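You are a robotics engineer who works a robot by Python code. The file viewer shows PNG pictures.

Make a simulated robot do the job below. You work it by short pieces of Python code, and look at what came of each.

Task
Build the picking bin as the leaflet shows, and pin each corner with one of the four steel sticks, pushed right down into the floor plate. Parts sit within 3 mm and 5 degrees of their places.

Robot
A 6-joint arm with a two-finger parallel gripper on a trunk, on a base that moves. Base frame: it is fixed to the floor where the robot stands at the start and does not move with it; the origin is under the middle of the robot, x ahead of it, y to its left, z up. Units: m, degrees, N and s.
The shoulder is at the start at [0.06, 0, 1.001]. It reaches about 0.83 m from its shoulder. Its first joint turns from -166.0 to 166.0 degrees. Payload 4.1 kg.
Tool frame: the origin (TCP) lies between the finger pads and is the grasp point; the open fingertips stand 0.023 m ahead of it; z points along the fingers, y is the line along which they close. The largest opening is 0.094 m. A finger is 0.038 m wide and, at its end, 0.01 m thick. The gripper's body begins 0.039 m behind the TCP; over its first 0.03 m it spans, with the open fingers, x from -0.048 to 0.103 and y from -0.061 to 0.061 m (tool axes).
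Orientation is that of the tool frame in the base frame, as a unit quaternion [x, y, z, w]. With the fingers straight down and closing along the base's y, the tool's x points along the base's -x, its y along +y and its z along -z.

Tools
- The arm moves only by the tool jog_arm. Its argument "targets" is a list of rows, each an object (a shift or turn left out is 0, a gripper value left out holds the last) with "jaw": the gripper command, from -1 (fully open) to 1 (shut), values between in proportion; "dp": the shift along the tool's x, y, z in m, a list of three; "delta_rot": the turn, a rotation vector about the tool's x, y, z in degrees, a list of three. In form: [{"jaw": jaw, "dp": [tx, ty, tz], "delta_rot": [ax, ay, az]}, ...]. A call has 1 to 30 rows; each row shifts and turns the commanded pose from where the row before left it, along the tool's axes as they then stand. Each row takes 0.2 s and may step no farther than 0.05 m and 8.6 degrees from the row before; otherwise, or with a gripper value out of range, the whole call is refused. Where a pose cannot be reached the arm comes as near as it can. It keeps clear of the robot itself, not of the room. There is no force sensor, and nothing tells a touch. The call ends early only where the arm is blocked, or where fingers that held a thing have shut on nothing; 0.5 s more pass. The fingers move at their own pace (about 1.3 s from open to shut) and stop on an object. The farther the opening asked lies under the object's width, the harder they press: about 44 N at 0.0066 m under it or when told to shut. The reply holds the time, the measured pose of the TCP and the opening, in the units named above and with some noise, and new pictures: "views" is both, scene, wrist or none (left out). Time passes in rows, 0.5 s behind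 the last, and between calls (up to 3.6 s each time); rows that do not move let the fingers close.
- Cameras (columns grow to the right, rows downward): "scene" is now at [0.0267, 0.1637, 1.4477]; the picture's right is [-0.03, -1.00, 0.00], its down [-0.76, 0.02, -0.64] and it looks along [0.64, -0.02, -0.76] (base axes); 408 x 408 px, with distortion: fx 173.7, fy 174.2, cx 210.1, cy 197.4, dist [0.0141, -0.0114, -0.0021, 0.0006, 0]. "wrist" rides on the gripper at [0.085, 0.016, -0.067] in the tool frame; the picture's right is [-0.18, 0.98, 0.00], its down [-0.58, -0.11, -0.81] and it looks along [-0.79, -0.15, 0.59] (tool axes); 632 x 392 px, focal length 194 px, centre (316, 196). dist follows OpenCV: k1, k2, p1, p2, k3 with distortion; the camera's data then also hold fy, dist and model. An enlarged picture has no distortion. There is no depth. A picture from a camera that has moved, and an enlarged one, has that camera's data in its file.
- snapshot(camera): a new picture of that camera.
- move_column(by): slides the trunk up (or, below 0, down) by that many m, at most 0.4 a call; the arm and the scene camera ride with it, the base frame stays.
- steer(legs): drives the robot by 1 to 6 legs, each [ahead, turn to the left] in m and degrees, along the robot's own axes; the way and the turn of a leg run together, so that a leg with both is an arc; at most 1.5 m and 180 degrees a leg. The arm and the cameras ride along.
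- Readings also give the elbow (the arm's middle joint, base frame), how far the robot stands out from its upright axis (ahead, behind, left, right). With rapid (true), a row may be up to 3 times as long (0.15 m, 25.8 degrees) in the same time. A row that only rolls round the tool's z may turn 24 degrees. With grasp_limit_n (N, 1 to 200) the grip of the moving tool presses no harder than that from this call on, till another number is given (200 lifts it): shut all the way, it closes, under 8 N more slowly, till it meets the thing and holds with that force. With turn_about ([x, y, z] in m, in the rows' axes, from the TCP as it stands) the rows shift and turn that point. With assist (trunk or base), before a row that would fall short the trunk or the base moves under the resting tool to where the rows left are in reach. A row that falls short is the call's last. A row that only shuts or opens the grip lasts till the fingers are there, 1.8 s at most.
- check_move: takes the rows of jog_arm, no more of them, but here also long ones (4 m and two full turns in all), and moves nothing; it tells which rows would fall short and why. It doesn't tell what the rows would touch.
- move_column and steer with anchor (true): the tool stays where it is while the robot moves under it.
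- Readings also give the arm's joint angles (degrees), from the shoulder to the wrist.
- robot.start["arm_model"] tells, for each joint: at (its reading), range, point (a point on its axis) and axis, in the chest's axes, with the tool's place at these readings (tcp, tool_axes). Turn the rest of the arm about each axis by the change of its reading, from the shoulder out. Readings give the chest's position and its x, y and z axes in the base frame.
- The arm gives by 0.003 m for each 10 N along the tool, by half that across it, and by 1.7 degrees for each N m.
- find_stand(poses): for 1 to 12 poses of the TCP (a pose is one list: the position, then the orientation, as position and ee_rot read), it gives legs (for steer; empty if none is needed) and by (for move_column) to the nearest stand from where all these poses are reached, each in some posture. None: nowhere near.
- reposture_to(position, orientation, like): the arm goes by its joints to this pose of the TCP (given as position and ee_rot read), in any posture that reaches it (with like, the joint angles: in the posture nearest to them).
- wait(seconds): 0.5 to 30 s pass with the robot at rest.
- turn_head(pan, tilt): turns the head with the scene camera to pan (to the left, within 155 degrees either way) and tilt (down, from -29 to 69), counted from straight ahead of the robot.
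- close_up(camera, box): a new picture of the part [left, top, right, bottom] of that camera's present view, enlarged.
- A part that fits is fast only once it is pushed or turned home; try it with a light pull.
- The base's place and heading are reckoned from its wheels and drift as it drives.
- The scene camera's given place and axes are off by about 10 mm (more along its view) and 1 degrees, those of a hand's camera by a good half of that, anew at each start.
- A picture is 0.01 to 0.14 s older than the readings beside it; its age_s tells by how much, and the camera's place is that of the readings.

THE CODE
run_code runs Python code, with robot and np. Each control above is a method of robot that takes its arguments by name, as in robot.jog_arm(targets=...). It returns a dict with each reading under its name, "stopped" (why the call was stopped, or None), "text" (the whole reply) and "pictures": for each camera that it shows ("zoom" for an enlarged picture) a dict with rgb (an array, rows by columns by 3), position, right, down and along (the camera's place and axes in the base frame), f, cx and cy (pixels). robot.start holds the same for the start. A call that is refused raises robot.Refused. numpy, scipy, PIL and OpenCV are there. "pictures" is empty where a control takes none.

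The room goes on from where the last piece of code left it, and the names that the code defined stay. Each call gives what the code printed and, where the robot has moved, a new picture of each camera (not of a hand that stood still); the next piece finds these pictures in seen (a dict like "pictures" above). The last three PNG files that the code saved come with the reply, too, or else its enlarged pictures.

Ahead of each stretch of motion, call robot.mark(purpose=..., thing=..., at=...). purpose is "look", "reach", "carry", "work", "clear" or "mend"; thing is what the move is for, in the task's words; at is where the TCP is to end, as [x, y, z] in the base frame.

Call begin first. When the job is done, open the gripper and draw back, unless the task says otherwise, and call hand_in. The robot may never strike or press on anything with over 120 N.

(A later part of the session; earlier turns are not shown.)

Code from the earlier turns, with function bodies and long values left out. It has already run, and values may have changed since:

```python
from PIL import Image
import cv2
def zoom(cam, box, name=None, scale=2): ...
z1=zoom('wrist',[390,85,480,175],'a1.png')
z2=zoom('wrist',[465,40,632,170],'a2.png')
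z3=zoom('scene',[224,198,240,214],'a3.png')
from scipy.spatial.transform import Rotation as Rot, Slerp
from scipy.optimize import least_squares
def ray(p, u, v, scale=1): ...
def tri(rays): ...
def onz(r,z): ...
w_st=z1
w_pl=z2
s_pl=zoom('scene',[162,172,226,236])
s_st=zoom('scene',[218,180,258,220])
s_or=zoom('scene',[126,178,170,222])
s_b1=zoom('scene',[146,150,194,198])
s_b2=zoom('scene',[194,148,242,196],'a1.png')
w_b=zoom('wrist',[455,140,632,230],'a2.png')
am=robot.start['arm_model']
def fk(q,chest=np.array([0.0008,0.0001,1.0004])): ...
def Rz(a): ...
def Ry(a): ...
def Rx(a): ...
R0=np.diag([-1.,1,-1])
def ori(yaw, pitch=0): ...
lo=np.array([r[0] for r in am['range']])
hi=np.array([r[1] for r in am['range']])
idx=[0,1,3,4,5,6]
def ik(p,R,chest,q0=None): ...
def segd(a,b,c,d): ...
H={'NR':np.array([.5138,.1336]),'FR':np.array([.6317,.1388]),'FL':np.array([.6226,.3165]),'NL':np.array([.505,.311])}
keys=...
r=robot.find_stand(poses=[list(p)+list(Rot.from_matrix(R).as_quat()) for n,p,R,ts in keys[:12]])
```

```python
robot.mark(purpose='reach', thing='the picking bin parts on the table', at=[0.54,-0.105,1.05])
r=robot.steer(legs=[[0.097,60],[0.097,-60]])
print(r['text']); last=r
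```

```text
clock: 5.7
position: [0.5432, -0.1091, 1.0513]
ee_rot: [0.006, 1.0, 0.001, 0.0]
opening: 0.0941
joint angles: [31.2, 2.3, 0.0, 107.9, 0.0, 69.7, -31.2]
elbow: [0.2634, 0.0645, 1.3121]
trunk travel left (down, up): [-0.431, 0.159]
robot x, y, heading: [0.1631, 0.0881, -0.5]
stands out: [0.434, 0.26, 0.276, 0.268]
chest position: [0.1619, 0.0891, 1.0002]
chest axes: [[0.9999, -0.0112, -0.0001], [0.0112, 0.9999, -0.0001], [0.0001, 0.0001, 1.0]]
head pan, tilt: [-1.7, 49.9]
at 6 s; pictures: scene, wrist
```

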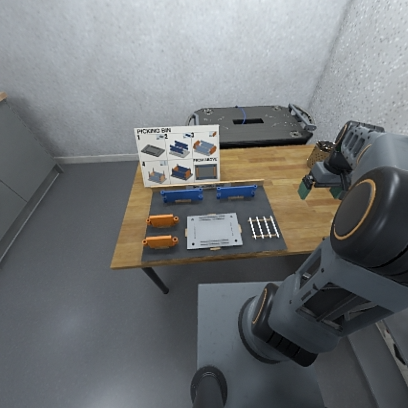

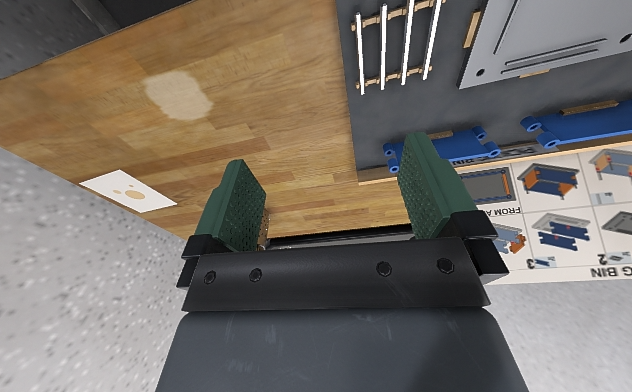

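```python
import time
V={}
def mosaic(cam,box,Z=6):
    W,Hh=(632,392) if cam=='wrist' else (408,408)
    tw,th=W/Z,Hh/Z
    l,t,r_,b=box
    ov=0.93 if cam=='scene' else 0.995
    nx=max(1,int(np.ceil((r_-l-tw)/(tw*ov)-1e-6))+1); ny=max(1,int(np.ceil((b-t-th)/(th*ov)-1e-6))+1)
    xs=np.linspace(l,r_-tw,nx) if nx>1 else [np.clip((l+r_-tw)/2,0,W-tw)]
    ys=np.linspace(t,b-th,ny) if ny>1 else [np.clip((t+b-th)/2,0,Hh-th)]
    f0,cx0,cy0=(194.4,316,196) if cam=='wrist' else (173.9,210.1,197.4)
    l=min(xs); t=min(ys); r_=max(xs)+tw; b=max(ys)+th
    F=f0*Z; CX=(cx0-l)*Z; CY=(cy0-t)*Z
    out=np.zeros((int((b-t)*Z),int((r_-l)*Z),3),np.uint8)
    for y in ys:
        for x in xs:
            p=robot.close_up(camera=cam,box=[float(x),float(y),float(min(W,x+tw)),float(min(Hh,y+th))])['pictures']['zoom']
            s=F/p['f']
            M=np.array([[s,0,CX-s*p['cx']+0.5*s-0.5],[0,s,CY-s*p['cy']+0.5*s-0.5]])
            x0=max(0,int(np.floor(CX-s*p['cx']))); y0=max(0,int(np.floor(CY-s*p['cy'])))
            x1=min(out.shape[1],int(np.ceil(CX+s*(W-p['cx'])))); y1=min(out.shape[0],int(np.ceil(CY+s*(Hh-p['cy']))))
            M[0,2]-=x0; M[1,2]-=y0
            out[y0:y1,x0:x1]=cv2.warpAffine(p['rgb'],M,(x1-x0,y1-y0),flags=cv2.INTER_CUBIC,borderMode=cv2.BORDER_REPLICATE)
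    v=dict(cam=cam,rgb=out,f=F,cx=CX,cy=CY,position=np.array(p['position']),right=np.array(p['right']),down=np.array(p['down']),along=np.array(p['along']),
           tcp=np.array(last['position']),R=Rot.from_quat(last['ee_rot']).as_matrix(),opening=last['opening'],tilef=p['f'])
    return v
t0=time.time()
V['s1']=mosaic('scene',[135,175,292,256]); print(time.time()-t0, V['s1']['rgb'].shape, V['s1']['tilef'])
V['w1']=mosaic('wrist',[335,0,632,185]); print(time.time()-t0, V['w1']['rgb'].shape, V['w1']['tilef'])
Image.fromarray(V['s1']['rgb']).save('a1.png'); Image.fromarray(V['w1']['rgb']).save('a2.png')
for k in V: print({a:b for a,b in V[k].items() if a!='rgb'})
```

```text
3.3816606998443604 (486, 942, 3) 1045.1
7.632095098495483 (1110, 1782, 3) 1166.8
{'cam': 'scene', 'f': 1043.4, 'cx': np.float64(450.59999999999997), 'cy': np.float64(134.40000000000003), 'position': array([0.1909, 0.2531, 1.4477]), 'right': array([-0.0417, -0.9991,  0.0001]), 'down': array([-0.7641,  0.0318, -0.6443]), 'along': array([ 0.6437, -0.0269, -0.7648]), 'tcp': array([ 0.5432, -0.1091,  1.0513]), 'R': array([[-0.9999,  0.012 ,  0.    ],
       [ 0.012 ,  0.9999,  0.002 ],
       [ 0.    ,  0.002 , -1.    ]]), 'opening': 0.0941, 'tilef': 1045.1}
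{'cam': 'wrist', 'f': 1166.4, 'cx': np.float64(-114.0), 'cy': np.float64(1176.0), 'position': array([ 0.4584, -0.0928,  1.1179]), 'right': array([0.1938, 0.9811, 0.0003]), 'down': array([ 0.5792, -0.1147,  0.807 ]), 'along': array([ 0.7918, -0.1562, -0.5905]), 'tcp': array([ 0.5432, -0.1091,  1.0513]), 'R': array([[-0.9999,  0.012 ,  0.    ],
       [ 0.012 ,  0.9999,  0.002 ],
       [ 0.    ,  0.002 , -1.    ]]), 'opening': 0.0941, 'tilef': 1166.8}
at 6 s; pictures: a1.png, a2.png
```

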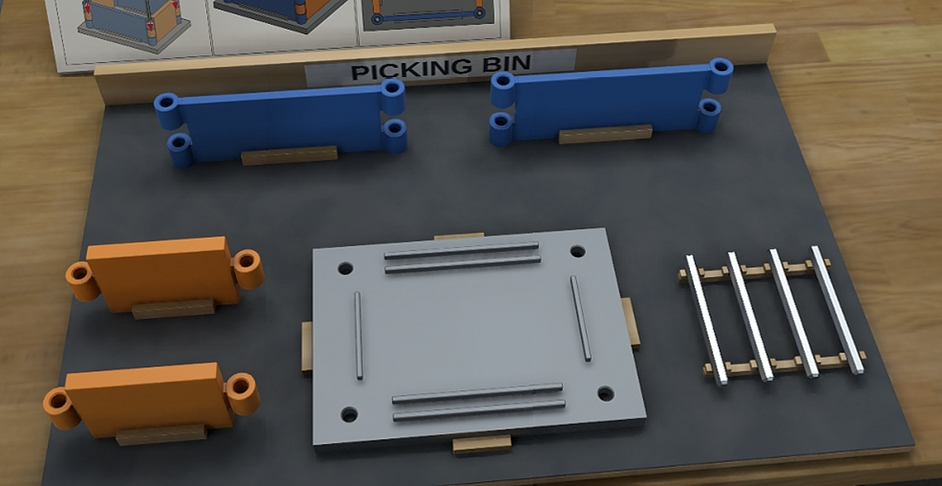

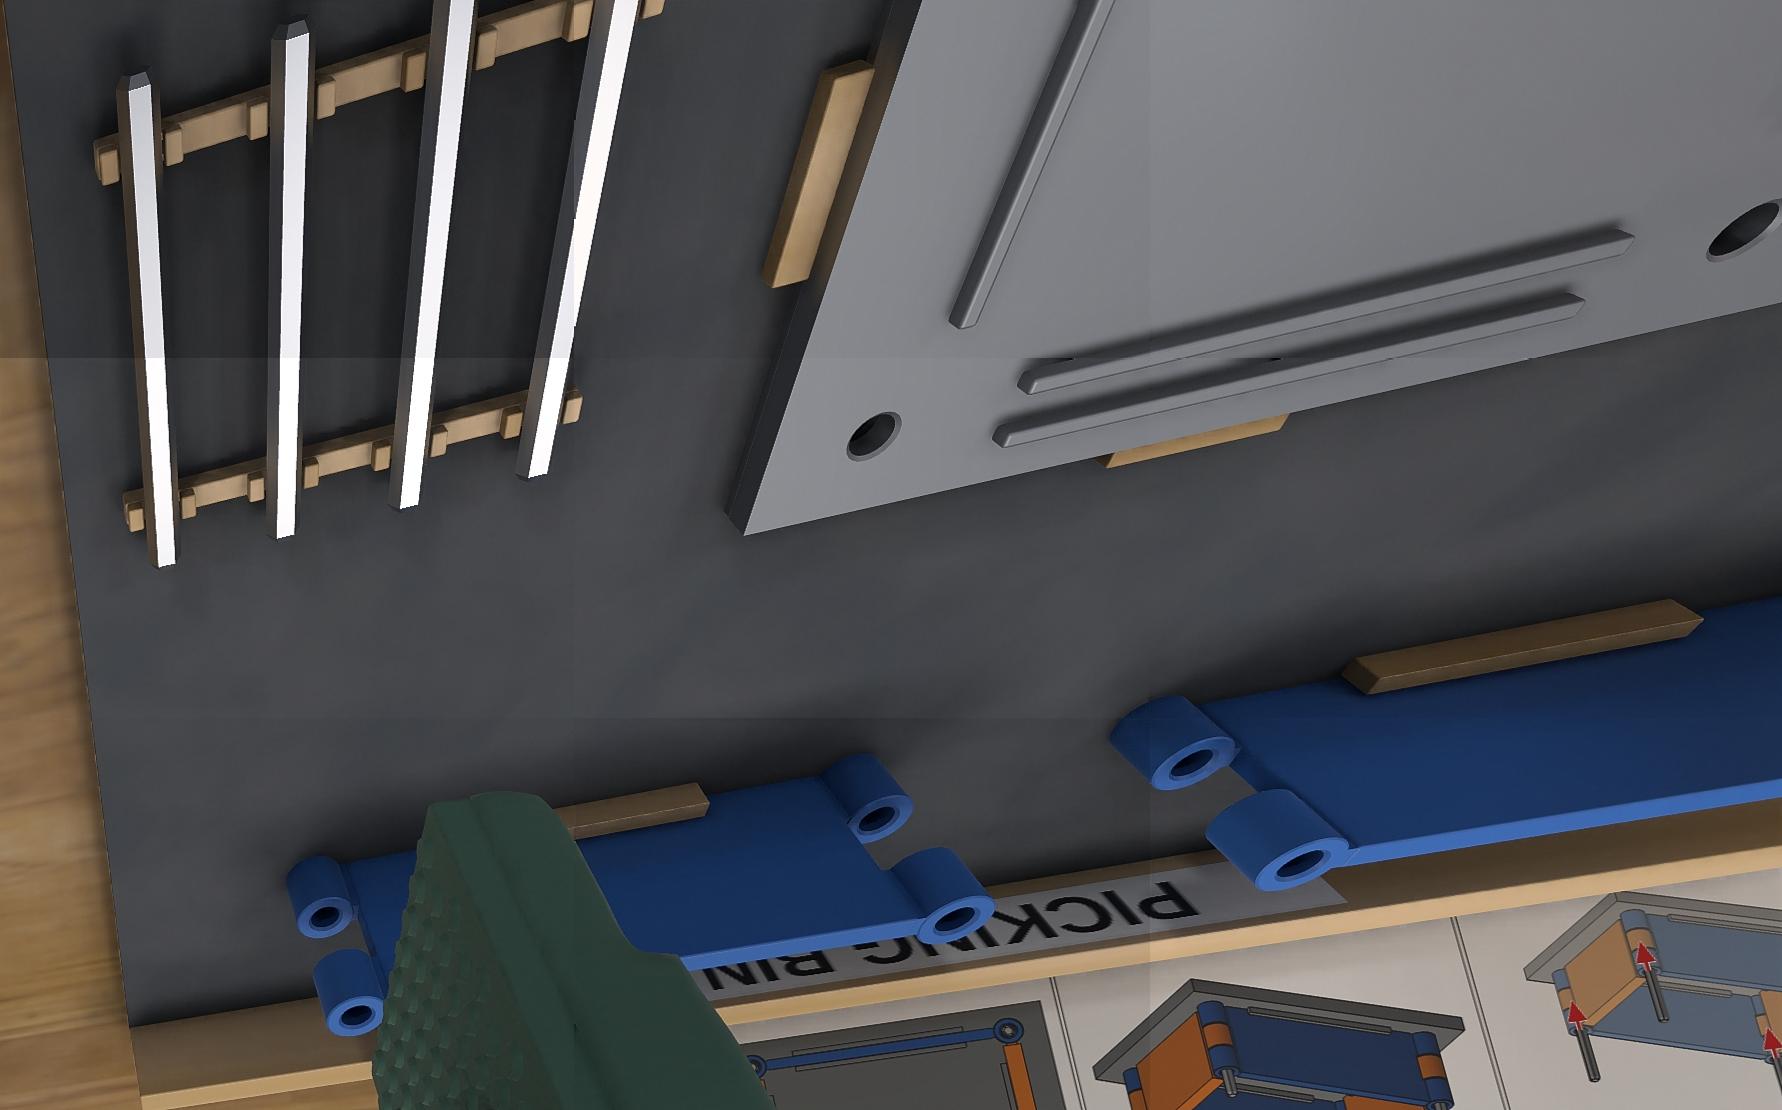

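```python
V['g0']=mosaic('wrist',[170,120,515,320])
Image.fromarray(V['g0']['rgb']).save('a1.png'); print(V['g0']['rgb'].shape)
def camR(v): return np.c_[v['right'],v['down'],v['along']]
def orth(M):
    U,_,Vt=np.linalg.svd(M); return U@Vt
p=robot.start['pictures']['wrist']
print(R0.T@camR(p), R0.T@(p['position']-np.array(robot.start['position'])))
v=V['w1']; print(v['R'].T@camR(v), v['R'].T@(v['position']-v['tcp']))
```

```text
(1200, 2070, 3)
[[-0.1838 -0.5834 -0.7912]
 [ 0.9829 -0.1086 -0.1484]
 [ 0.0006 -0.8049  0.5934]] [ 0.0841  0.0164 -0.0672]
[[-0.182  -0.5805 -0.7936]
 [ 0.9834 -0.1061 -0.1479]
 [ 0.0017 -0.8072  0.5902]] [ 0.085   0.0154 -0.0666]
at 6 s; pictures: none, as the robot has not moved
```

View /workdir/runs/start0/a1.png

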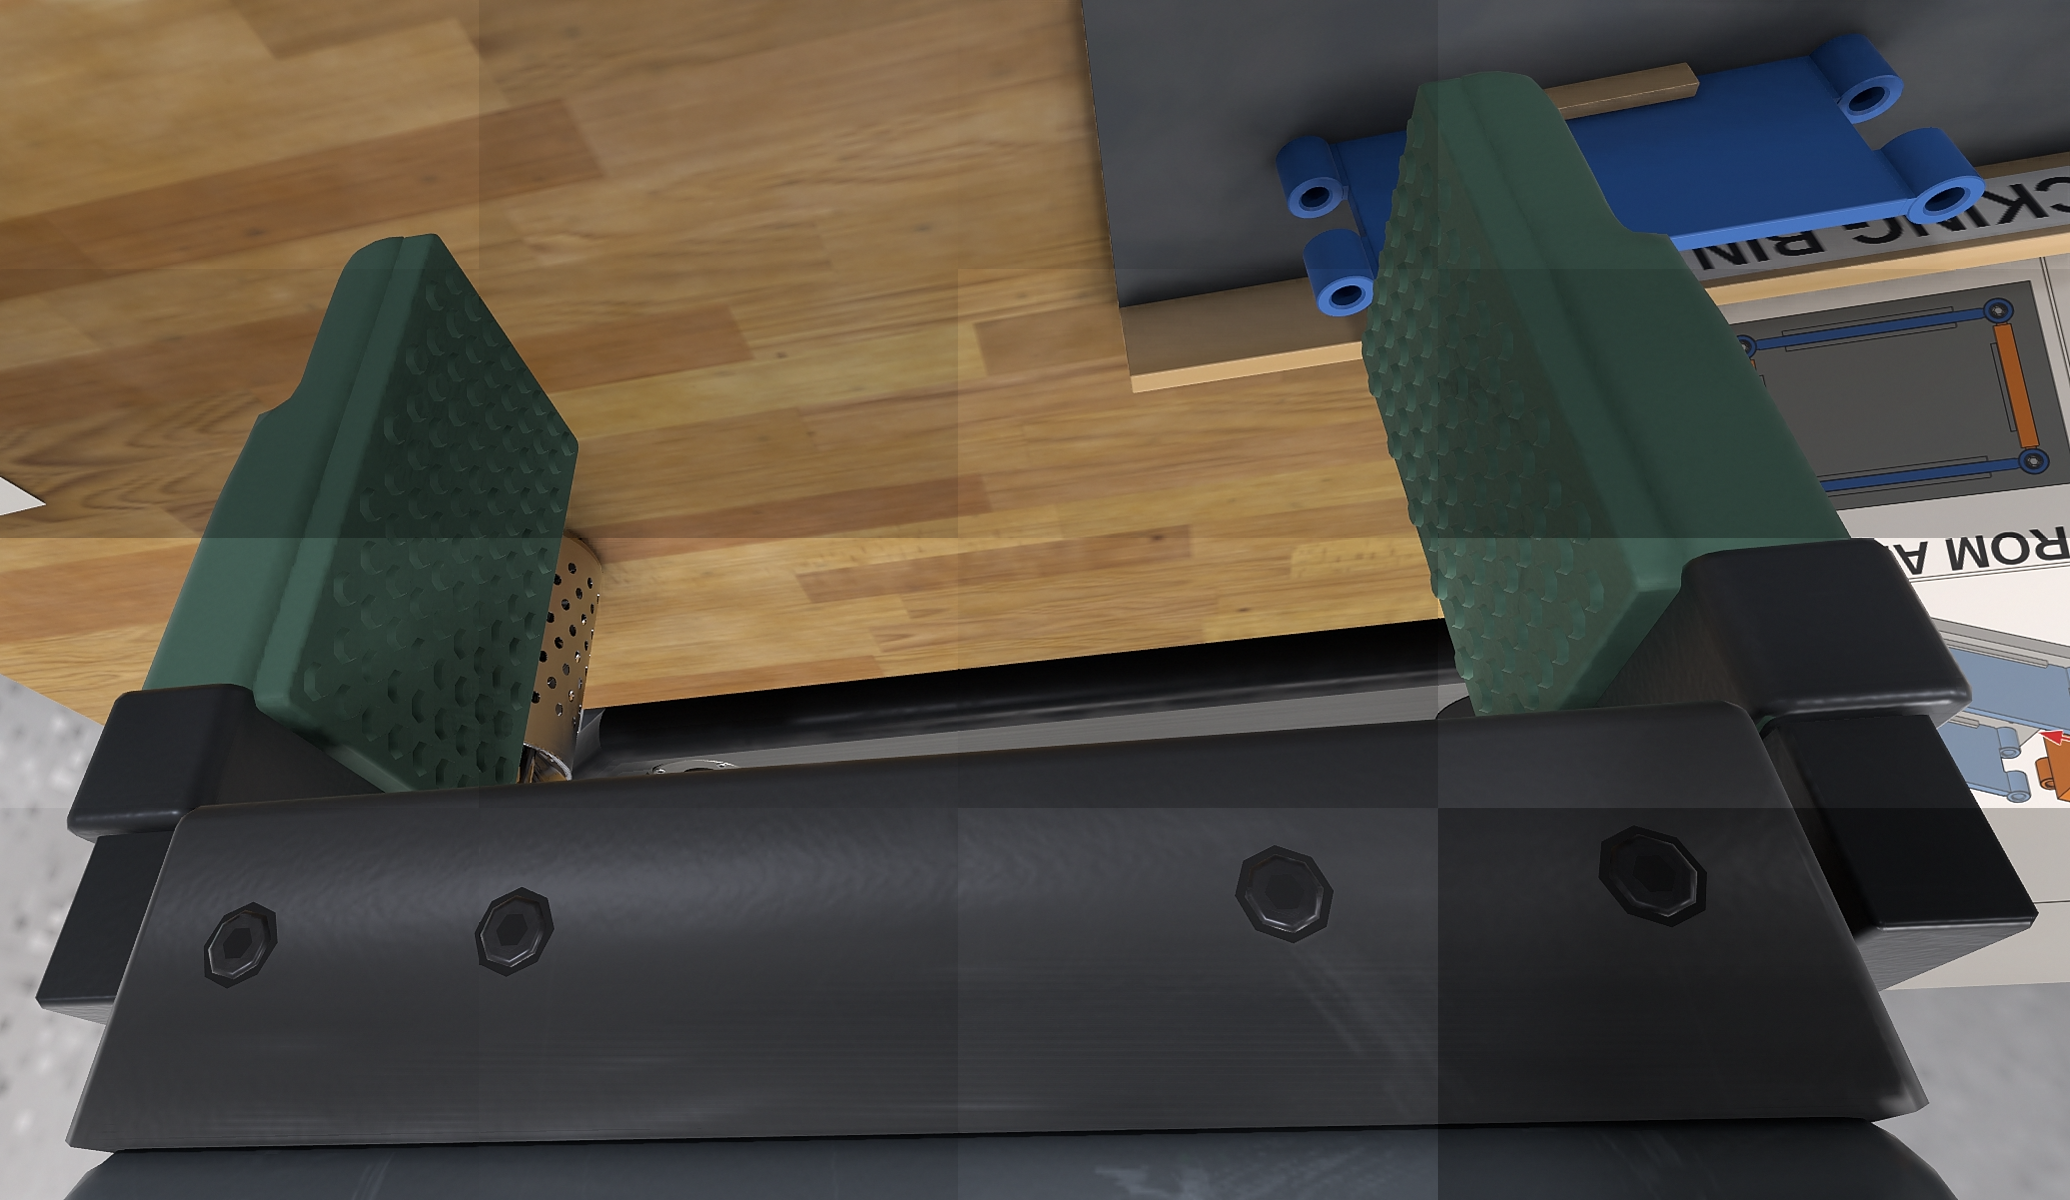

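```python
C_t0=np.array([0.0847,0.016,-0.067]); C_R0=orth(np.array([[-0.183,-0.582,-0.7924],[0.983,-0.1075,-0.148],[0.0005,-0.806,0.592]]))
SYM=[((240.5,944.5),(1653,876)),((514,931.5),(1284,893.5)),((66,1142),(1929,1104)),((36,999),(2038,913)),((259,415),(1668,235)),((437,233),(1419,86)),((579,441),(1364,345)),((290,712),(1637,592))]
def projc(v,Rc,tc,P):
    X=(np.atleast_2d(P)-tc)@Rc
    return np.c_[v['cx']+v['f']*X[:,0]/X[:,2], v['cy']+v['f']*X[:,1]/X[:,2]]
def rv(x): return Rot.from_rotvec(x).as_matrix()
g=V['g0']
def gres(x):
    tc=C_t0+x[:3]; Rc=rv(x[3:6])@C_R0; P=x[6:].reshape(-1,3); res=[]
    for (a,b),p,s in zip(SYM,P,[1,1,2,2,3,3,4,4]):
        res+=list((projc(g,Rc,tc,p*[1,-1,1])[0]-a)/s)+list((projc(g,Rc,tc,p)[0]-b)/s)
    res+=list((P[5]-[.019,.0474,.023])/[.0005,.0004,.0005])+list((P[6]-P[5]*[-1,1,1])/.0002)+list((P[7]-P[5])[:2]/.0003)
    res+=list(x[:3]/.004)+list(x[3:6]/np.radians(.5))
    return np.array(res)
P0=np.array([[.03,.04,-.045],[.03,.02,-.045],[.03,.05,-.055],[.01,.06,-.05],[.019,.06,0],[.019,.047,.023],[-.019,.047,.023],[.019,.047,-.023]])
sg=least_squares(gres,np.r_[np.zeros(6),P0.ravel()],x_scale=1e-3)
print(sg.x[:3]*1e3,np.degrees(sg.x[3:6])); print(sg.x[6:].reshape(-1,3)); print(np.round(sg.fun,1))
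cov=np.linalg.inv(sg.jac.T@sg.jac); print(np.sqrt(np.diag(cov))[:6]*[1e3,1e3,1e3,57,57,57])
OBS={'s1':{'FR':(578,251.5),'FL':(345.5,268.5),'NR':(605.5,394),'NL':(349,414.5),'cFR':(605.5,228),'cFL':(313,249),'cNR':(646,417.5),'cNL':(313.5,445),
 'B1Lt':(166,102.5),'B1Rt':(392.5,87.5),'B1Ll':(179,142.5),'B1Rl':(394.5,127.5),'B2Lt':(503,80.5),'B2Rt':(720.5,67.5),'B2Ll':(501,120.5),'B2Rl':(709.5,107.5)},
 'w1':{'FR':(874,436),'FL':(1744,230),'cFR':(744,535),'B1Rt':(1302,863.5),'B1Rl':(1193,763),'B2Lt':(956,919),'B2Ll':(879,818),'B2Rt':(356,1015),'B2Rl':(325,917)}}
L={}
for n in OBS['w1']:
    L[n],e=tri([ray(V[k],*OBS[k][n]) for k in ['s1','w1']]); print(n,L[n],np.round(e,4))
def rect(v,c,half=0.015,res=0.0001,Rc=None,tc=None,ax=None):
    Rc=camR(v) if Rc is None else Rc; tc=v['position'] if tc is None else tc
    hx,hy=(half,half) if np.isscalar(half) else half
    a,b=ax if ax is not None else (np.array([0,-1.,0]),np.array([-1.,0,0]))
    us=np.arange(-hx,hx+res/2,res); ws=np.arange(-hy,hy+res/2,res)
    U,W_=np.meshgrid(us,ws); P=c+U.reshape(-1,1)*a+W_.reshape(-1,1)*b
    uv=(projc(v,Rc,tc,P)-0.5).astype(np.float32).reshape(U.shape+(2,))
    return cv2.remap(v['rgb'],uv[...,0],uv[...,1],cv2.INTER_CUBIC)
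rows=[]
for k in ['s1','w1']:
    rows.append(np.hstack([rect(V[k],onz(ray(V[k],*OBS[k][n]),L[n][2])) for n in ['FR','FL','B1Rt','B2Lt','B2Rl']]))
Image.fromarray(np.vstack(rows)).save('a1.png')
```

```text
[ 6.4372 -3.5384  1.6373] [ 0.193  -0.2735  0.4424]
[[ 0.0262  0.0388 -0.0482]
 [ 0.0264  0.0213 -0.0482]
 [ 0.0257  0.0465 -0.0582]
 [ 0.0187  0.0591 -0.049 ]
 [ 0.0189  0.0596  0.0006]
 [ 0.0182  0.0475  0.023 ]
 [-0.0182  0.0475  0.023 ]
 [ 0.0181  0.0474 -0.0289]]
[ 0.   0.5 -0.  -0.4 -0.  -0.1  0.   0.1 -0.  -0.   0.   0.  -0.  -0.3  0.   0.2  0.   0.  -0.  -0.   0.5 -0.1  0.  -0.4 -0.2  0.1 -0.4  0.9 -0.4
 -1.   0.2  0.7 -1.6  0.3 -0.1  0.3  0.2  0.3 -0.3 -0.4  1.6 -0.9  0.4  0.4 -0.5  0.9]
[0.9583 0.4187 1.105  0.0586 0.3944 0.1885]
FR [0.637  0.1368 0.7773] [0.0029 0.0029]
FL [0.628 0.315 0.778] [0.0024 0.0024]
cFR [0.6577 0.1127 0.7779] [0.0029 0.0029]
B1Rt [0.758  0.2756 0.8377] [0.0023 0.0023]
B1Rl [0.7582 0.2761 0.7881] [0.0021 0.0021]
B2Lt [0.7626 0.187  0.8371] [0.0024 0.0024]
B2Ll [0.7619 0.187  0.7885] [0.0021 0.0021]
B2Rt [0.7707 0.0091 0.8367] [0.0029 0.0029]
B2Rl [0.7703 0.0091 0.788 ] [0.0027 0.0027]
at 6 s; pictures: a1.png
```

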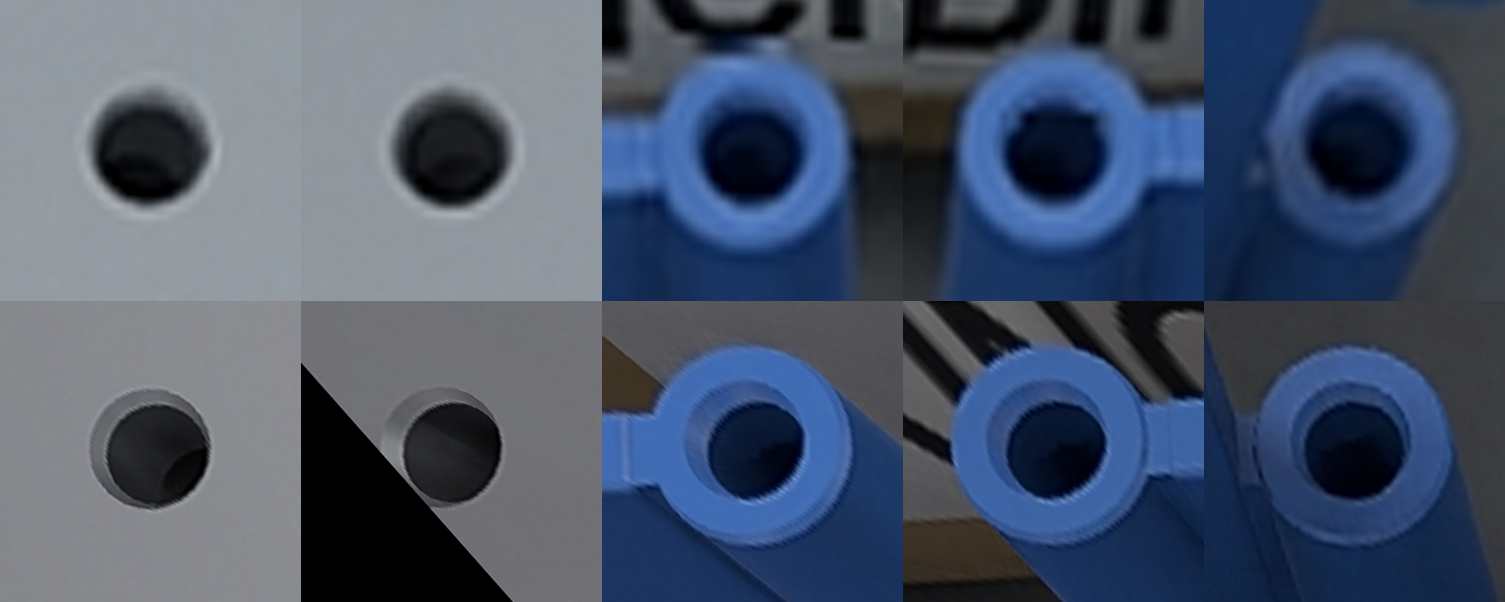

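```python
CMD={'p':np.array([0.5433,-0.1091,1.0512]),'R':ori(-0.64),'jaw':-1.0}
LOG=[]
def jaw_of(o): return float(np.clip(1-o/0.047,-1,1))
def plan(wps,step=0.04,rstep=7.5,blend=0.03,ease=True,nmin=1,start=None):
    """wps: list of (p,R); rounded corners, eased speed. returns list of (p,R,s) with s = waypoint parameter"""
    P=[CMD['p'] if start is None else start[0]]+[np.array(w[0],float) for w in wps]
    Rs=Rot.from_matrix([CMD['R'] if start is None else start[1]]+[w[1] for w in wps])
    n=len(P)-1; sl=Slerp(np.arange(n+1),Rs); P=np.array(P)
    ln=np.array([max(np.linalg.norm(P[i+1]-P[i]),np.degrees((Rs[i+1]*Rs[i].inv()).magnitude())/rstep*step,1e-6) for i in range(n)])
    lin=lambda s: np.array([np.interp(s,np.arange(n+1),P[:,k]) for k in range(3)])
    S=np.linspace(0,n,400*n+1); PP=lin(S).T; RR=sl(S).as_matrix()
    for i in range(1,n):
        bl=blend[i-1] if not np.isscalar(blend) else blend
        b=min(bl,ln[i-1]/2,ln[i]/2)
        if b<=0: continue
        s0=i-b/ln[i-1]; s1=i+b/ln[i]; m=np.where((S>s0)&(S<s1))[0]
        t=((S[m]-s0)/(s1-s0))[:,None]
        PP[m]=(1-t)**2*lin(s0)+2*t*(1-t)*P[i]+t**2*lin(s1)
        a=(sl(s0)*Rs[i].inv()).as_rotvec(); c=(sl(s1)*Rs[i].inv()).as_rotvec()
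        RR[m]=(Rot.from_rotvec((1-t)**2*a+t**2*c)*Rs[i]).as_matrix()
    Ro=Rot.from_matrix(RR)
    d=np.maximum(np.linalg.norm(np.diff(PP,axis=0),axis=1)/step,np.degrees((Ro[1:]*Ro[:-1].inv()).magnitude())/rstep)
    c=np.r_[0,np.cumsum(d)]; N=max(nmin,int(np.ceil(c[-1])))
    while True:
        w=np.ones(N)
        if ease and N>1:
            k=np.arange(N); w=np.minimum(1,np.minimum((k+1)/2.6,(N-k)/3.4))
        if w.max()/w.sum()*c[-1]<=1.0001: break
        N+=1
    js=np.searchsorted(c,np.cumsum(w)/w.sum()*c[-1]).clip(0,len(S)-1); js[-1]=len(S)-1
    return [(PP[j],RR[j],S[j]) for j in js]
def rows_of(tr,jaw=None):
    p,R=CMD['p'],CMD['R']; rows=[]
    for q,Q,s in tr:
        row={'dp':[float(a) for a in R.T@(q-p)],'delta_rot':[float(a) for a in np.degrees(Rot.from_matrix(R.T@Q).as_rotvec())]}
        j=jaw(s) if callable(jaw) else jaw
        if j is not None: row['jaw']=float(j)
        rows.append(row); p,R=q,Q
    return rows
def report(r):
    e=np.array(r['position'])-CMD['p']; er=np.degrees((Rot.from_quat(r['ee_rot'])*Rot.from_matrix(CMD['R']).inv()).as_rotvec())
    LOG.append((CMD['p'].copy(),CMD['R'].copy(),{k:v for k,v in r.items() if k not in('pictures','text')}))
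    print('t',r['clock'],'pos',np.array(r['position']),'err mm',np.round(e*1e3,1),'deg',np.round(er,2),'open',r['opening'],'q',np.array(r['joint angles'])[idx],'chest',np.array(r['chest position']),'stopped',r['stopped'])
def go(wps,jaw=None,tail=None,kw={},**k):
    global last
    tr=plan(wps,**k); rows=rows_of(tr,jaw)+(tail or [])
    assert len(rows)<=30,len(rows)
    r=robot.jog_arm(targets=rows,**kw); last=r
    CMD['p'],CMD['R']=tr[-1][0].copy(),tr[-1][1].copy()
    report(r)
    if r['stopped']: print(r['text'])
    return r
def chk(wps,**k):
    tr=plan(wps,**k); print(len(tr),robot.check_move(targets=rows_of(tr))['text'])
print('leaflet',onz(ray(V['s1'],58,73),0.757),'board',onz(ray(V['s1'],105,106),0.763),onz(ray(V['s1'],768,64),0.763))
tgt=np.array([0.766,0.098,0.895]); wp=[(tgt+[-0.01,-0.01,0.035],ori(85)),(tgt,ori(92.7))]
chk(wp)
robot.mark(purpose='reach', thing='first blue wall', at=[0.766,0.098,0.83])
r=go(wp,jaw=jaw_of(0.045))
V['w2']=mosaic('wrist',[0,0,632,260]); V['s2']=mosaic('scene',[135,135,292,256])
Image.fromarray(V['w2']['rgb'][:,1800:]).save('a1.png'); Image.fromarray(V['s2']['rgb']).save('a2.png')
```

```text
leaflet [0.8602 0.583  0.757 ] board [0.8124 0.5309 0.763 ] [ 0.8388 -0.063   0.763 ]
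15 every row is in reach
t 9.1 pos [0.766  0.0969 0.8942] err mm [ 0.  -1.1 -0.8] deg [-0.    0.16 -0.11] open 0.0447 q [ -1.5  41.8  78.3  -0.1  60.1 -91.7] chest [0.1619 0.0891 1.0002] stopped None
at 9 s; pictures: scene, wrist, a1.png, a2.png
```

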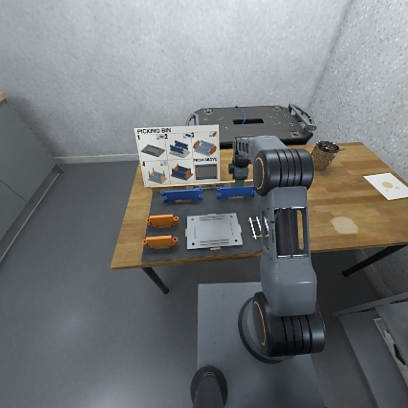

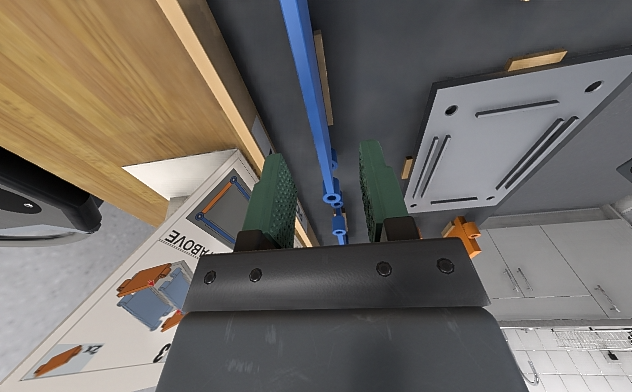

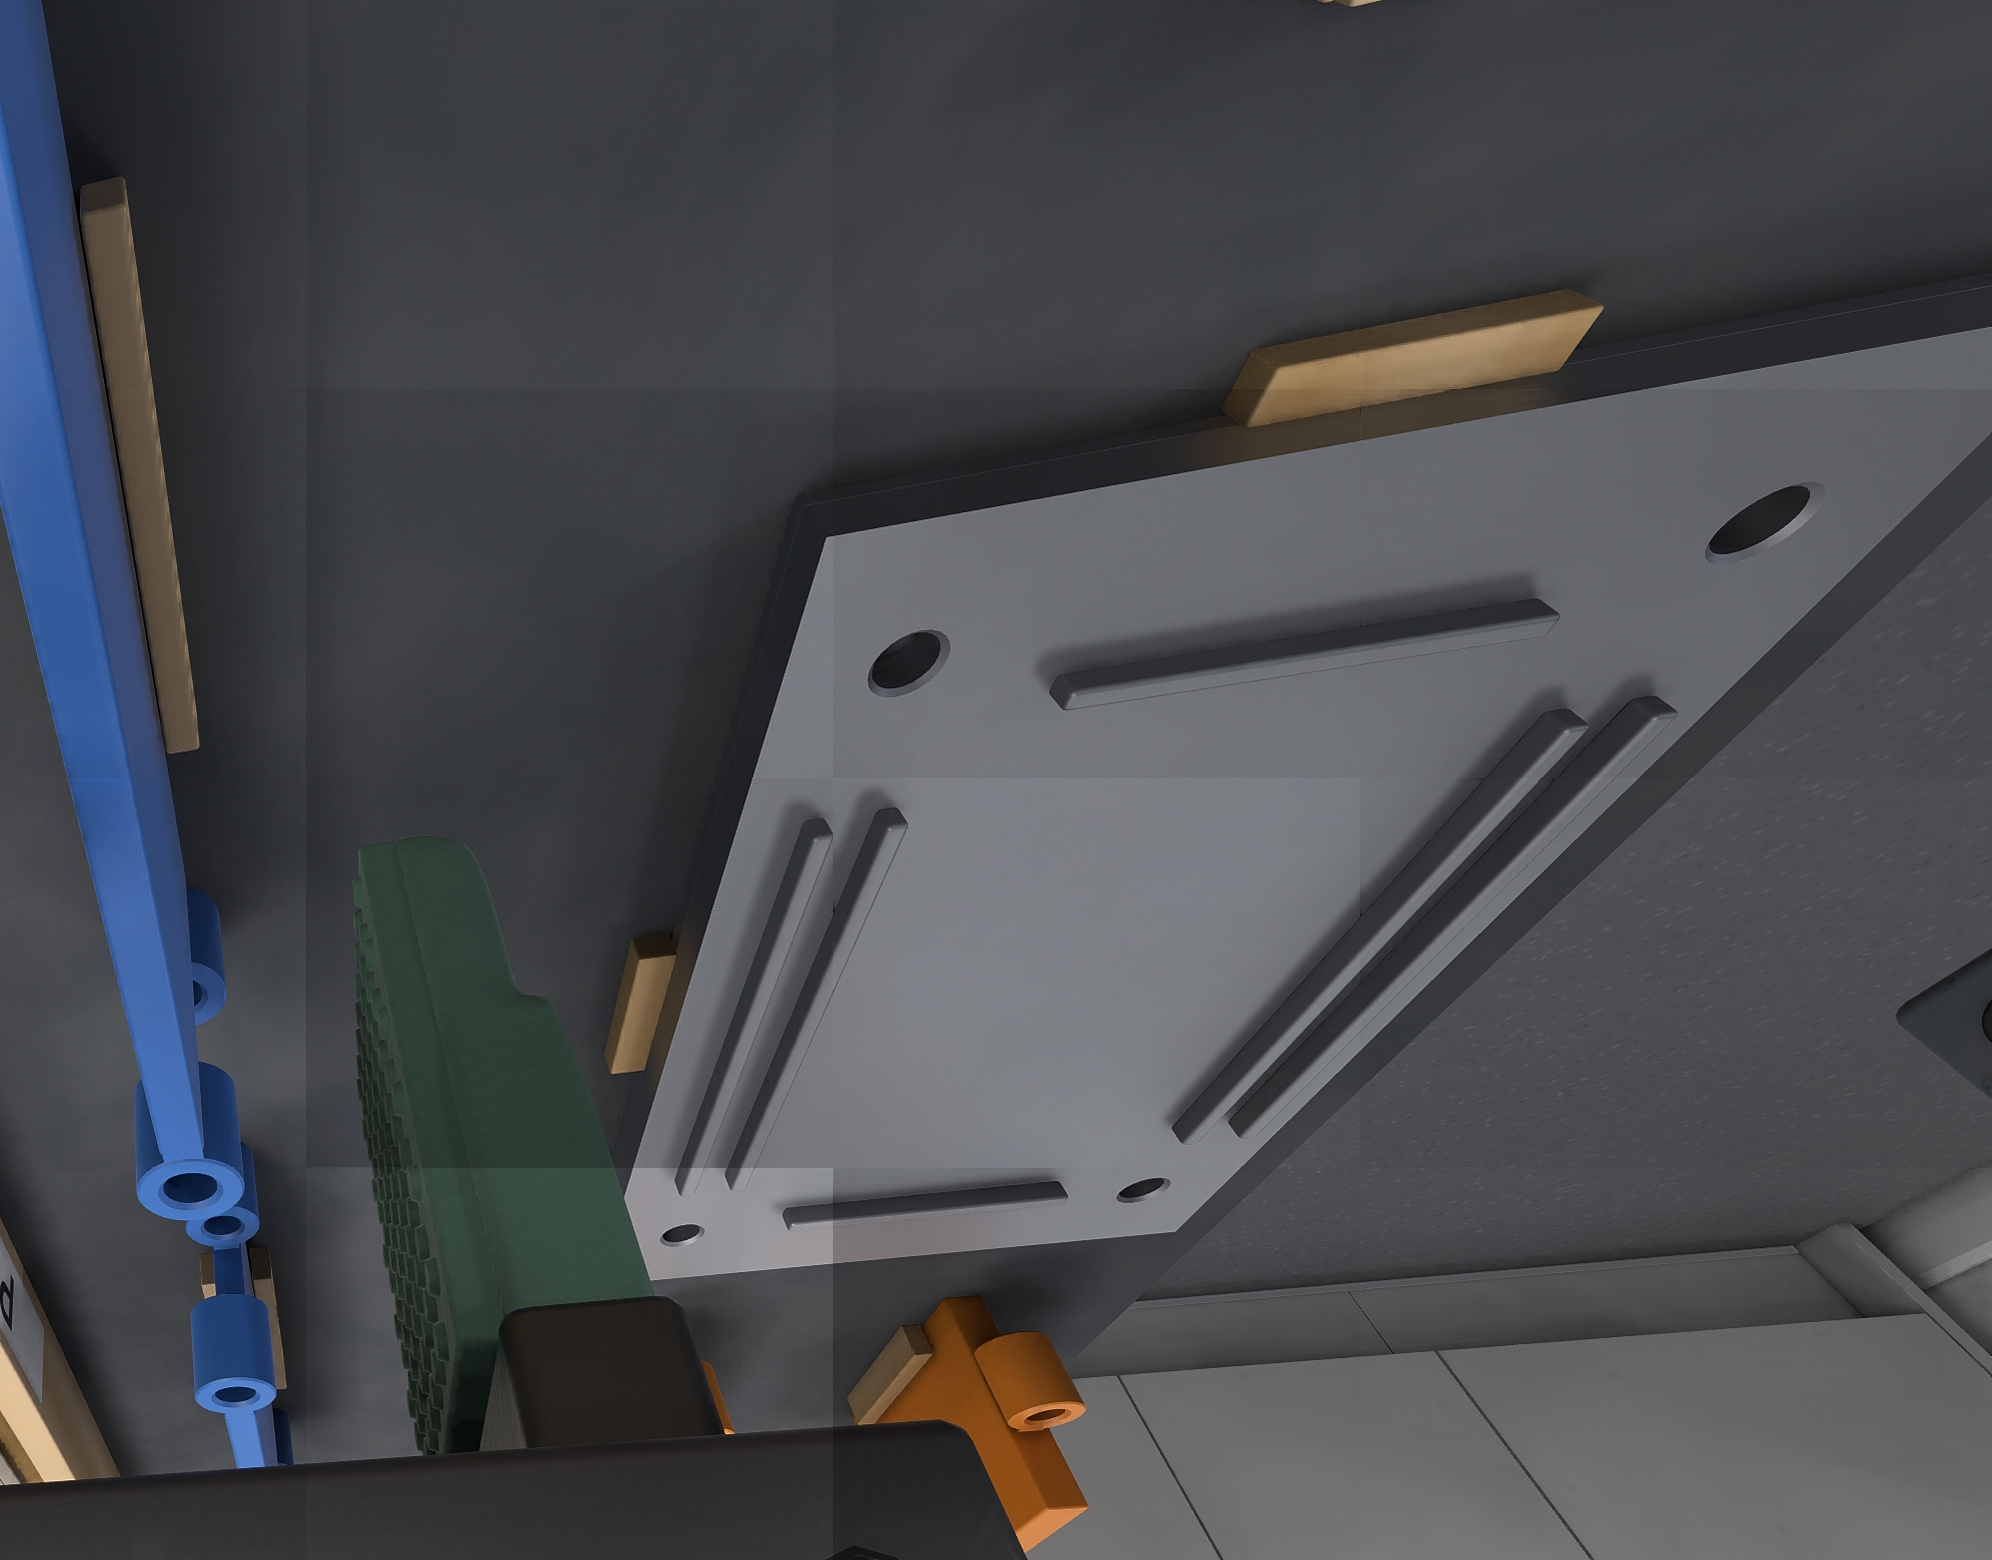

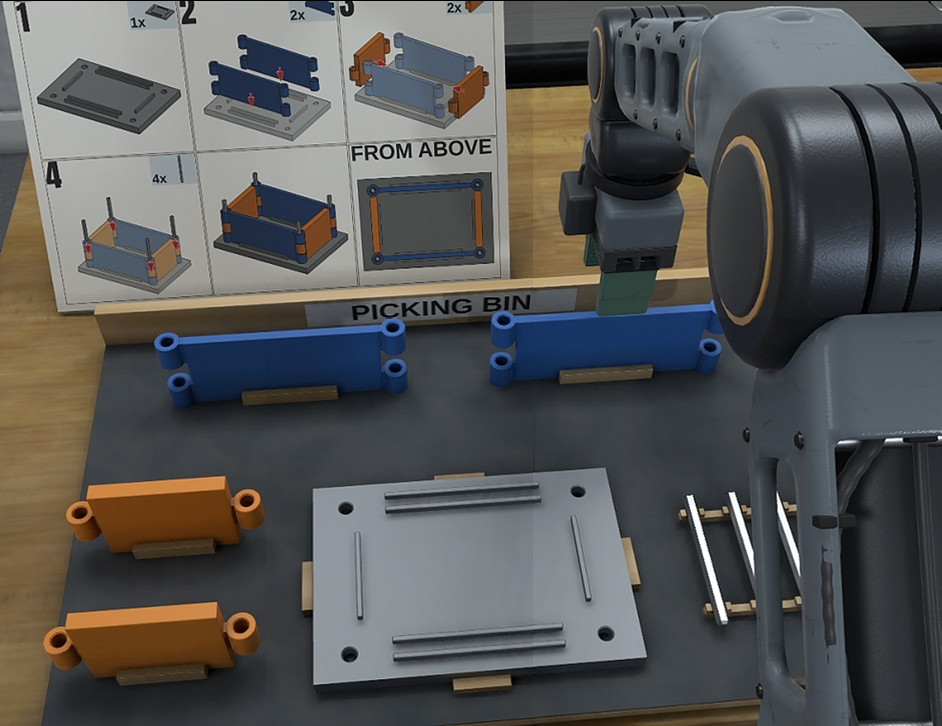

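```python
from scipy.ndimage import map_coordinates, gaussian_filter
from scipy.optimize import minimize
PAR={'ct':sg.x[:3].copy(),'cr':sg.x[3:6].copy(),'sym':sg.x[6:].copy(),'st':np.zeros(3),'sr':np.zeros(3),
 'plate':np.array([0.573,0.223,np.radians(2.7)]),'zp':np.array([0.778]),'ab':np.array([0.059,0.089]),'mg':np.array([0.019,0.025]),
 'B1':np.array([0.753,0.364,np.radians(2.7)]),'B2':np.array([0.766,0.098,np.radians(2.7)]),'zb':np.array([0.837,0.788]),
 'O1':np.array([0.61,0.441,np.radians(2.7)]),'O2':np.array([0.511,0.437,np.radians(2.7)]),'zo':np.array([0.812]),'zm':np.array([0.763])}
PRI={}
def pl(pose,u,v,z):
    c,s=np.cos(pose[2]),np.sin(pose[2]); return np.array([pose[0]+c*u-s*v,pose[1]+s*u+c*v,z])
def LM(n,P=None):
    P=P or PAR; a,b=P['ab']; sg_={'F':1,'N':-1,'L':1,'R':-1}
    if 'pt_'+n in P: return P['pt_'+n]
    if n in('FR','FL','NR','NL'): return pl(P['plate'],sg_[n[0]]*a,sg_[n[1]]*b,P['zp'][0])
    if n[0] in 'cm': return pl(P['plate'],sg_[n[1]]*(a+P['mg'][0]),sg_[n[2]]*(b+P['mg'][1]),P['zp'][0] if n[0]=='c' else P['zm'][0])
    if n[0]=='B': return pl(P[n[:2]],0,sg_[n[2]]*b,P['zb'][0 if n[3]=='t' else 1])
    if n[0]=='O': return pl(P[n[:2]],0,sg_[n[2]]*a,P['zo'][0])
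    raise KeyError(n)
def tool0(v):
    if 'T0' not in v:
        Rc=orth(camR(v))@C_R0.T; R=orth(Rc+v['R']); p=(v['position']-R@C_t0+v['tcp'])/2
        v['T0']=(p,R)
    return v['T0']
def toolpose(k,P=None):
    P=P or PAR; p,R=tool0(V[k]); d=P.get('v_'+k,np.zeros(6)); return p+d[:3],rv(d[3:])@R
def campose(k,P=None):
    P=P or PAR; v=V[k]
    if v['cam']=='wrist':
        p,R=toolpose(k,P); return R@rv(P['cr'])@C_R0, p+R@(C_t0+P['ct'])
    return rv(P['sr'])@orth(camR(V['s1'])), V['s1']['position']+P['st']+v.get('dz',0)*np.array([0,0,1.])
def proj(k,X,P=None): return projc(V[k],*campose(k,P),X)
def cray(k,u,v_):
    Rc,tc=campose(k); v=V[k]; d=Rc@np.array([(u-v['cx'])/v['f'],(v_-v['cy'])/v['f'],1]); return tc,d/np.linalg.norm(d)
def crect(k,c,half=0.015,res=0.0001,ax=None):
    Rc,tc=campose(k); return rect(V[k],np.array(c),half,res,Rc,tc,ax)
def fitcirc(k,c,r=0.006,srch=0.0012):
    im=crect(k,c); sc=V[k]['cam']=='scene'
    I=gaussian_filter(np.sqrt(im.astype(float).sum(2)),1.2)
    th=np.linspace(0,2*np.pi,90,endpoint=False); cs,sn=np.cos(th),np.sin(th); R_=r*1e4; dd=3 if sc else 1.5
    def score(d):
        a=map_coordinates(I,[150+d[1]+(R_+dd)*sn,150+d[0]+(R_+dd)*cs],order=1); b=map_coordinates(I,[150+d[1]+(R_-dd)*sn,150+d[0]+(R_-dd)*cs],order=1)
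        return -np.mean(np.sqrt(np.abs(a-b)+0.02))
    n=int(srch*1e4); G=[(i,j) for i in range(-n,n+1) for j in range(-n,n+1)]
    d=np.array(min(G,key=score),float); d=minimize(score,d,method='Nelder-Mead',options={'initial_simplex':[d,d+[.5,0],d+[0,.5]]}).x
    cc=np.array(c)+[-d[1]*1e-4,-d[0]*1e-4,0]
    for t in th[::3]: cv2.circle(im,(int(round(150+d[0]+R_*np.cos(t))),int(round(150+d[1]+R_*np.sin(t)))),1,(255,0,0),-1)
    return cc,im
def sheet(ims,name,n=6):
    ims=list(ims)
    n=min(n,len(ims))
    while len(ims)%n: ims.append(np.zeros_like(ims[0]))
    Image.fromarray(np.vstack([np.hstack(ims[i:i+n]) for i in range(0,len(ims),n)])).save(name)
def refine(k,names,srch=0.0012):
    ims=[]; OBS.setdefault(k,{})
    for n in names:
        c=onz(cray(k,*OBS[k][n]),LM(n)[2]) if n in OBS[k] else LM(n)
        cc,im=fitcirc(k,c,srch=srch); OBS[k][n]=tuple(proj(k,cc)[0])
        im=cv2.resize(im[30:270,30:270],(160,160),interpolation=cv2.INTER_AREA); cv2.putText(im,k+n,(2,12),0,0.45,(255,255,0)); ims.append(im)
    return ims
EXTRA=[]
def BA(show=True):
    for k in OBS:
        if V[k]['cam']=='wrist': PAR.setdefault('v_'+k,np.zeros(6))
    ks=list(PAR); sz=np.cumsum([0]+[len(PAR[k]) for k in ks])
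    un=lambda x:{k:x[sz[i]:sz[i+1]] for i,k in enumerate(ks)}
    def f(x):
        P=un(x); res=[gres(np.r_[P['ct'],P['cr'],P['sym']]),P['st']/0.01,P['sr']/np.radians(1)]
        for k,o in OBS.items():
            if o:
                e=proj(k,np.array([LM(n,P) for n in o]),P)-np.array(list(o.values()))
                res.append((e/(0.5 if V[k]['cam']=='scene' else 0.8)).ravel())
            if V[k]['cam']=='wrist': res.append(P['v_'+k]/np.r_[[0.0004]*3,[np.radians(0.1)]*3])
        for fn in EXTRA: res.append(np.ravel(fn(P)))
        return np.concatenate(res)
    s=least_squares(f,np.concatenate([PAR[k] for k in ks]),x_scale=1e-3,loss='soft_l1',f_scale=2)
    PAR.update({k:v.copy() for k,v in un(s.x).items()}); sd=un(np.sqrt(np.diag(np.linalg.pinv(s.jac.T@s.jac))))
    if show:
        for k in ks:
            if k!='sym' and (show is True or k in show): print(k,np.round(PAR[k]*1e3,2),'+-',np.round(sd[k]*1e3,2))
    for k,o in OBS.items():
        e={n:np.round(proj(k,LM(n))[0]-o[n],1) for n in o}
        if e: print(k,'rms %.2f'%np.sqrt(np.mean(np.array(list(e.values()))**2)),{n:tuple(map(float,x)) for n,x in e.items() if np.abs(x).max()>1.3})
OBS['w2']={n:(u+1800,v) for n,(u,v) in {'FR':(909,663),'NR':(1765,522),'FL':(682,1235),'NL':(1143,1190),'cFR':(826.5,537.5),'cNL':(1176,1231.5),'B2Lt':(190,1190),'B1Rt':(235.5,1396),'O2R':(1046,1416),'mFR':(797,495)}.items()}
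OBS['s1'].update({'O1L':(78.5,273),'O1R':(246,261.5),'O2L':(57.5,400.5),'O2R':(241,386.5)}); OBS['w1']['mFR']=(725,511)
BA(False)
ims=[]
for k in OBS: ims+=refine(k,[n for n in OBS[k] if n[0] not in 'cm'])
sheet(ims,'c1.png',8); BA()
```

```text
s1 rms 0.30 {}
w1 rms 0.69 {'B2Rt': (1.5, 0.2)}
w2 rms 0.47 {}
ct [ 6.57 -3.4   2.02] +- [0.59 0.37 0.77]
cr [ 3.8  -7.8   8.91] +- [0.79 1.58 2.52]
st [ 0.96 -2.75  4.92] +- [2.   2.1  2.13]
sr [ 0.6   0.64 -1.83] +- [2.06 2.68 2.87]
plate [575.01 219.67  42.57] +- [0.63 0.75 2.66]
zp [775.21] +- [1.]
ab [59.96 89.91] +- [0.18 0.22]
mg [19.84 24.89] +- [0.12 0.13]
B1 [758.86 362.52  43.68] +- [0.86 1.26 4.12]
B2 [770.57  93.06  43.35] +- [0.49 0.77 3.18]
zb [835.28 785.25] +- [0.97 1.06]
O1 [615.65 441.41  43.66] +- [1.12 1.31 5.8 ]
O2 [515.83 437.18  43.25] +- [1.14 1.28 4.94]
zo [810.53] +- [1.01]
zm [761.51] +- [1.03]
v_w1 [-0.01 -0.01 -0.05 -1.18 -0.37 -0.16] +- [0.39 0.39 0.37 1.15 1.46 1.34]
v_w2 [ 0.01  0.02  0.04 -0.21 -0.05  0.12] +- [0.39 0.39 0.37 1.44 1.18 1.36]
s1 rms 0.21 {}
w1 rms 0.30 {}
w2 rms 0.45 {}
at 9 s; pictures: c1.png
```

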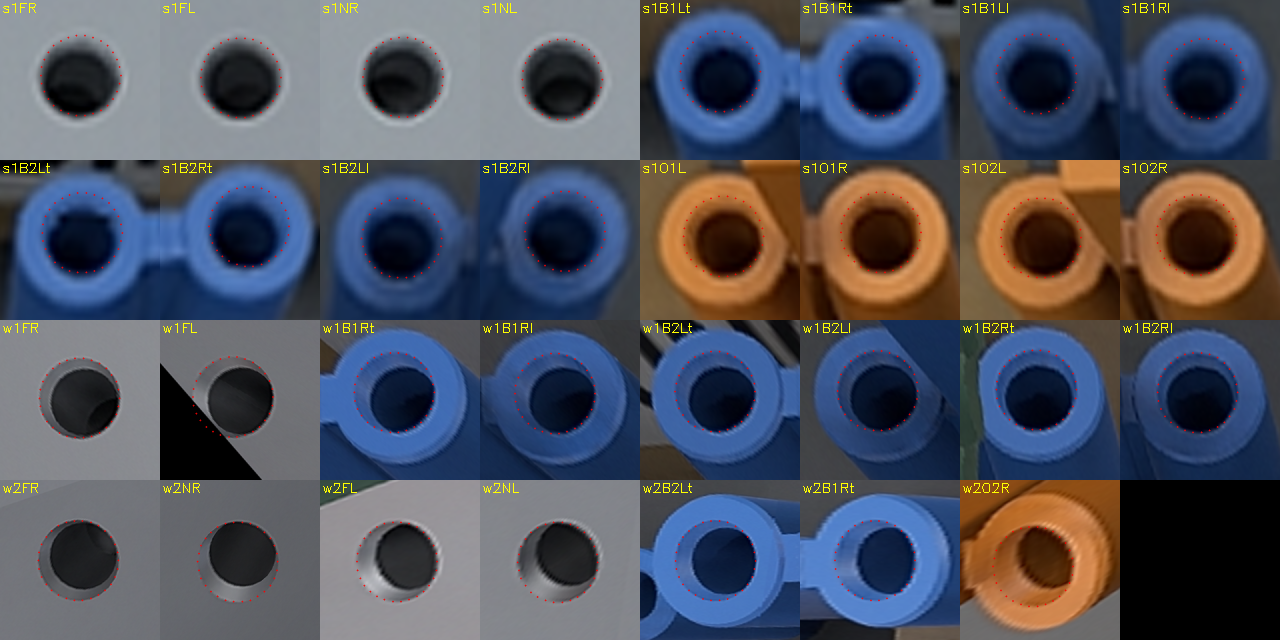

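```python
EXTRA.append(lambda P:np.r_[(P['ab']-[.06,.09])/.00008,(P['zb'][0]-P['zm'][0]-.074)/.0002,(P['zb'][1]-P['zm'][0]-.024)/.0002])
BA(['plate','B2','zb','zp'])
YAW=2.47
tgt=np.r_[PAR['B2'][:2],PAR['zb'][0]-0.007]+[0,0.0005,0.0005]
r=go([(tgt+[0,0,0.03],ori(90+YAW)),(tgt,ori(90+YAW))],jaw=jaw_of(0.035),step=0.02)
V['w3']=mosaic('wrist',[210,0,632,260])
def show(k,name,box=None,pts=None,scale=1,lines=None):
    im=V[k]['rgb']; box=box or [0,0,im.shape[1],im.shape[0]]; box=[int(max(0,b)) for b in box]
    im=np.ascontiguousarray(im[box[1]:box[3],box[0]:box[2]])
    im=cv2.resize(im,None,fx=scale,fy=scale,interpolation=cv2.INTER_AREA if scale<1 else cv2.INTER_CUBIC)
    cv=lambda X:np.round(((proj(k,X)-box[:2])*scale-0.5)*16).astype(np.int32)
    if pts is not None:
        for u in cv(np.array(pts)): cv2.circle(im,tuple(map(int,u)),20,(255,0,0),-1,cv2.LINE_AA,4)
    for ln in lines or []: cv2.polylines(im,[cv(np.array(ln))],False,(255,255,0),1,cv2.LINE_AA,4)
    Image.fromarray(im).save(name)
show('w3','a1.png',pts=[LM(n) for n in ['FR','FL','NR','NL','cFR','cNL','cNR','B2Lt']],scale=0.5)
print(tool0(V['w3'])[0]-CMD['p'])
```

```text
plate [574.98 219.87  42.69] +- [0.54 0.47 2.65]
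zp [775.02] +- [0.85]
B2 [770.65  93.16  43.22] +- [0.45 0.64 3.16]
zb [835.2  785.17] +- [0.86 0.88]
s1 rms 0.21 {}
w1 rms 0.30 {}
w2 rms 0.44 {}
t 10.8 pos [0.7694 0.0935 0.8281] err mm [-1.3 -0.2 -0.6] deg [-0.17  0.32 -0.04] open 0.0345 q [ -1.1  48.6  78.5  -0.1  53.2 -92.1] chest [0.1618 0.0891 1.0002] stopped None
[-0.0002 -0.0002  0.0001]
at 11 s; pictures: scene, wrist, a1.png
```

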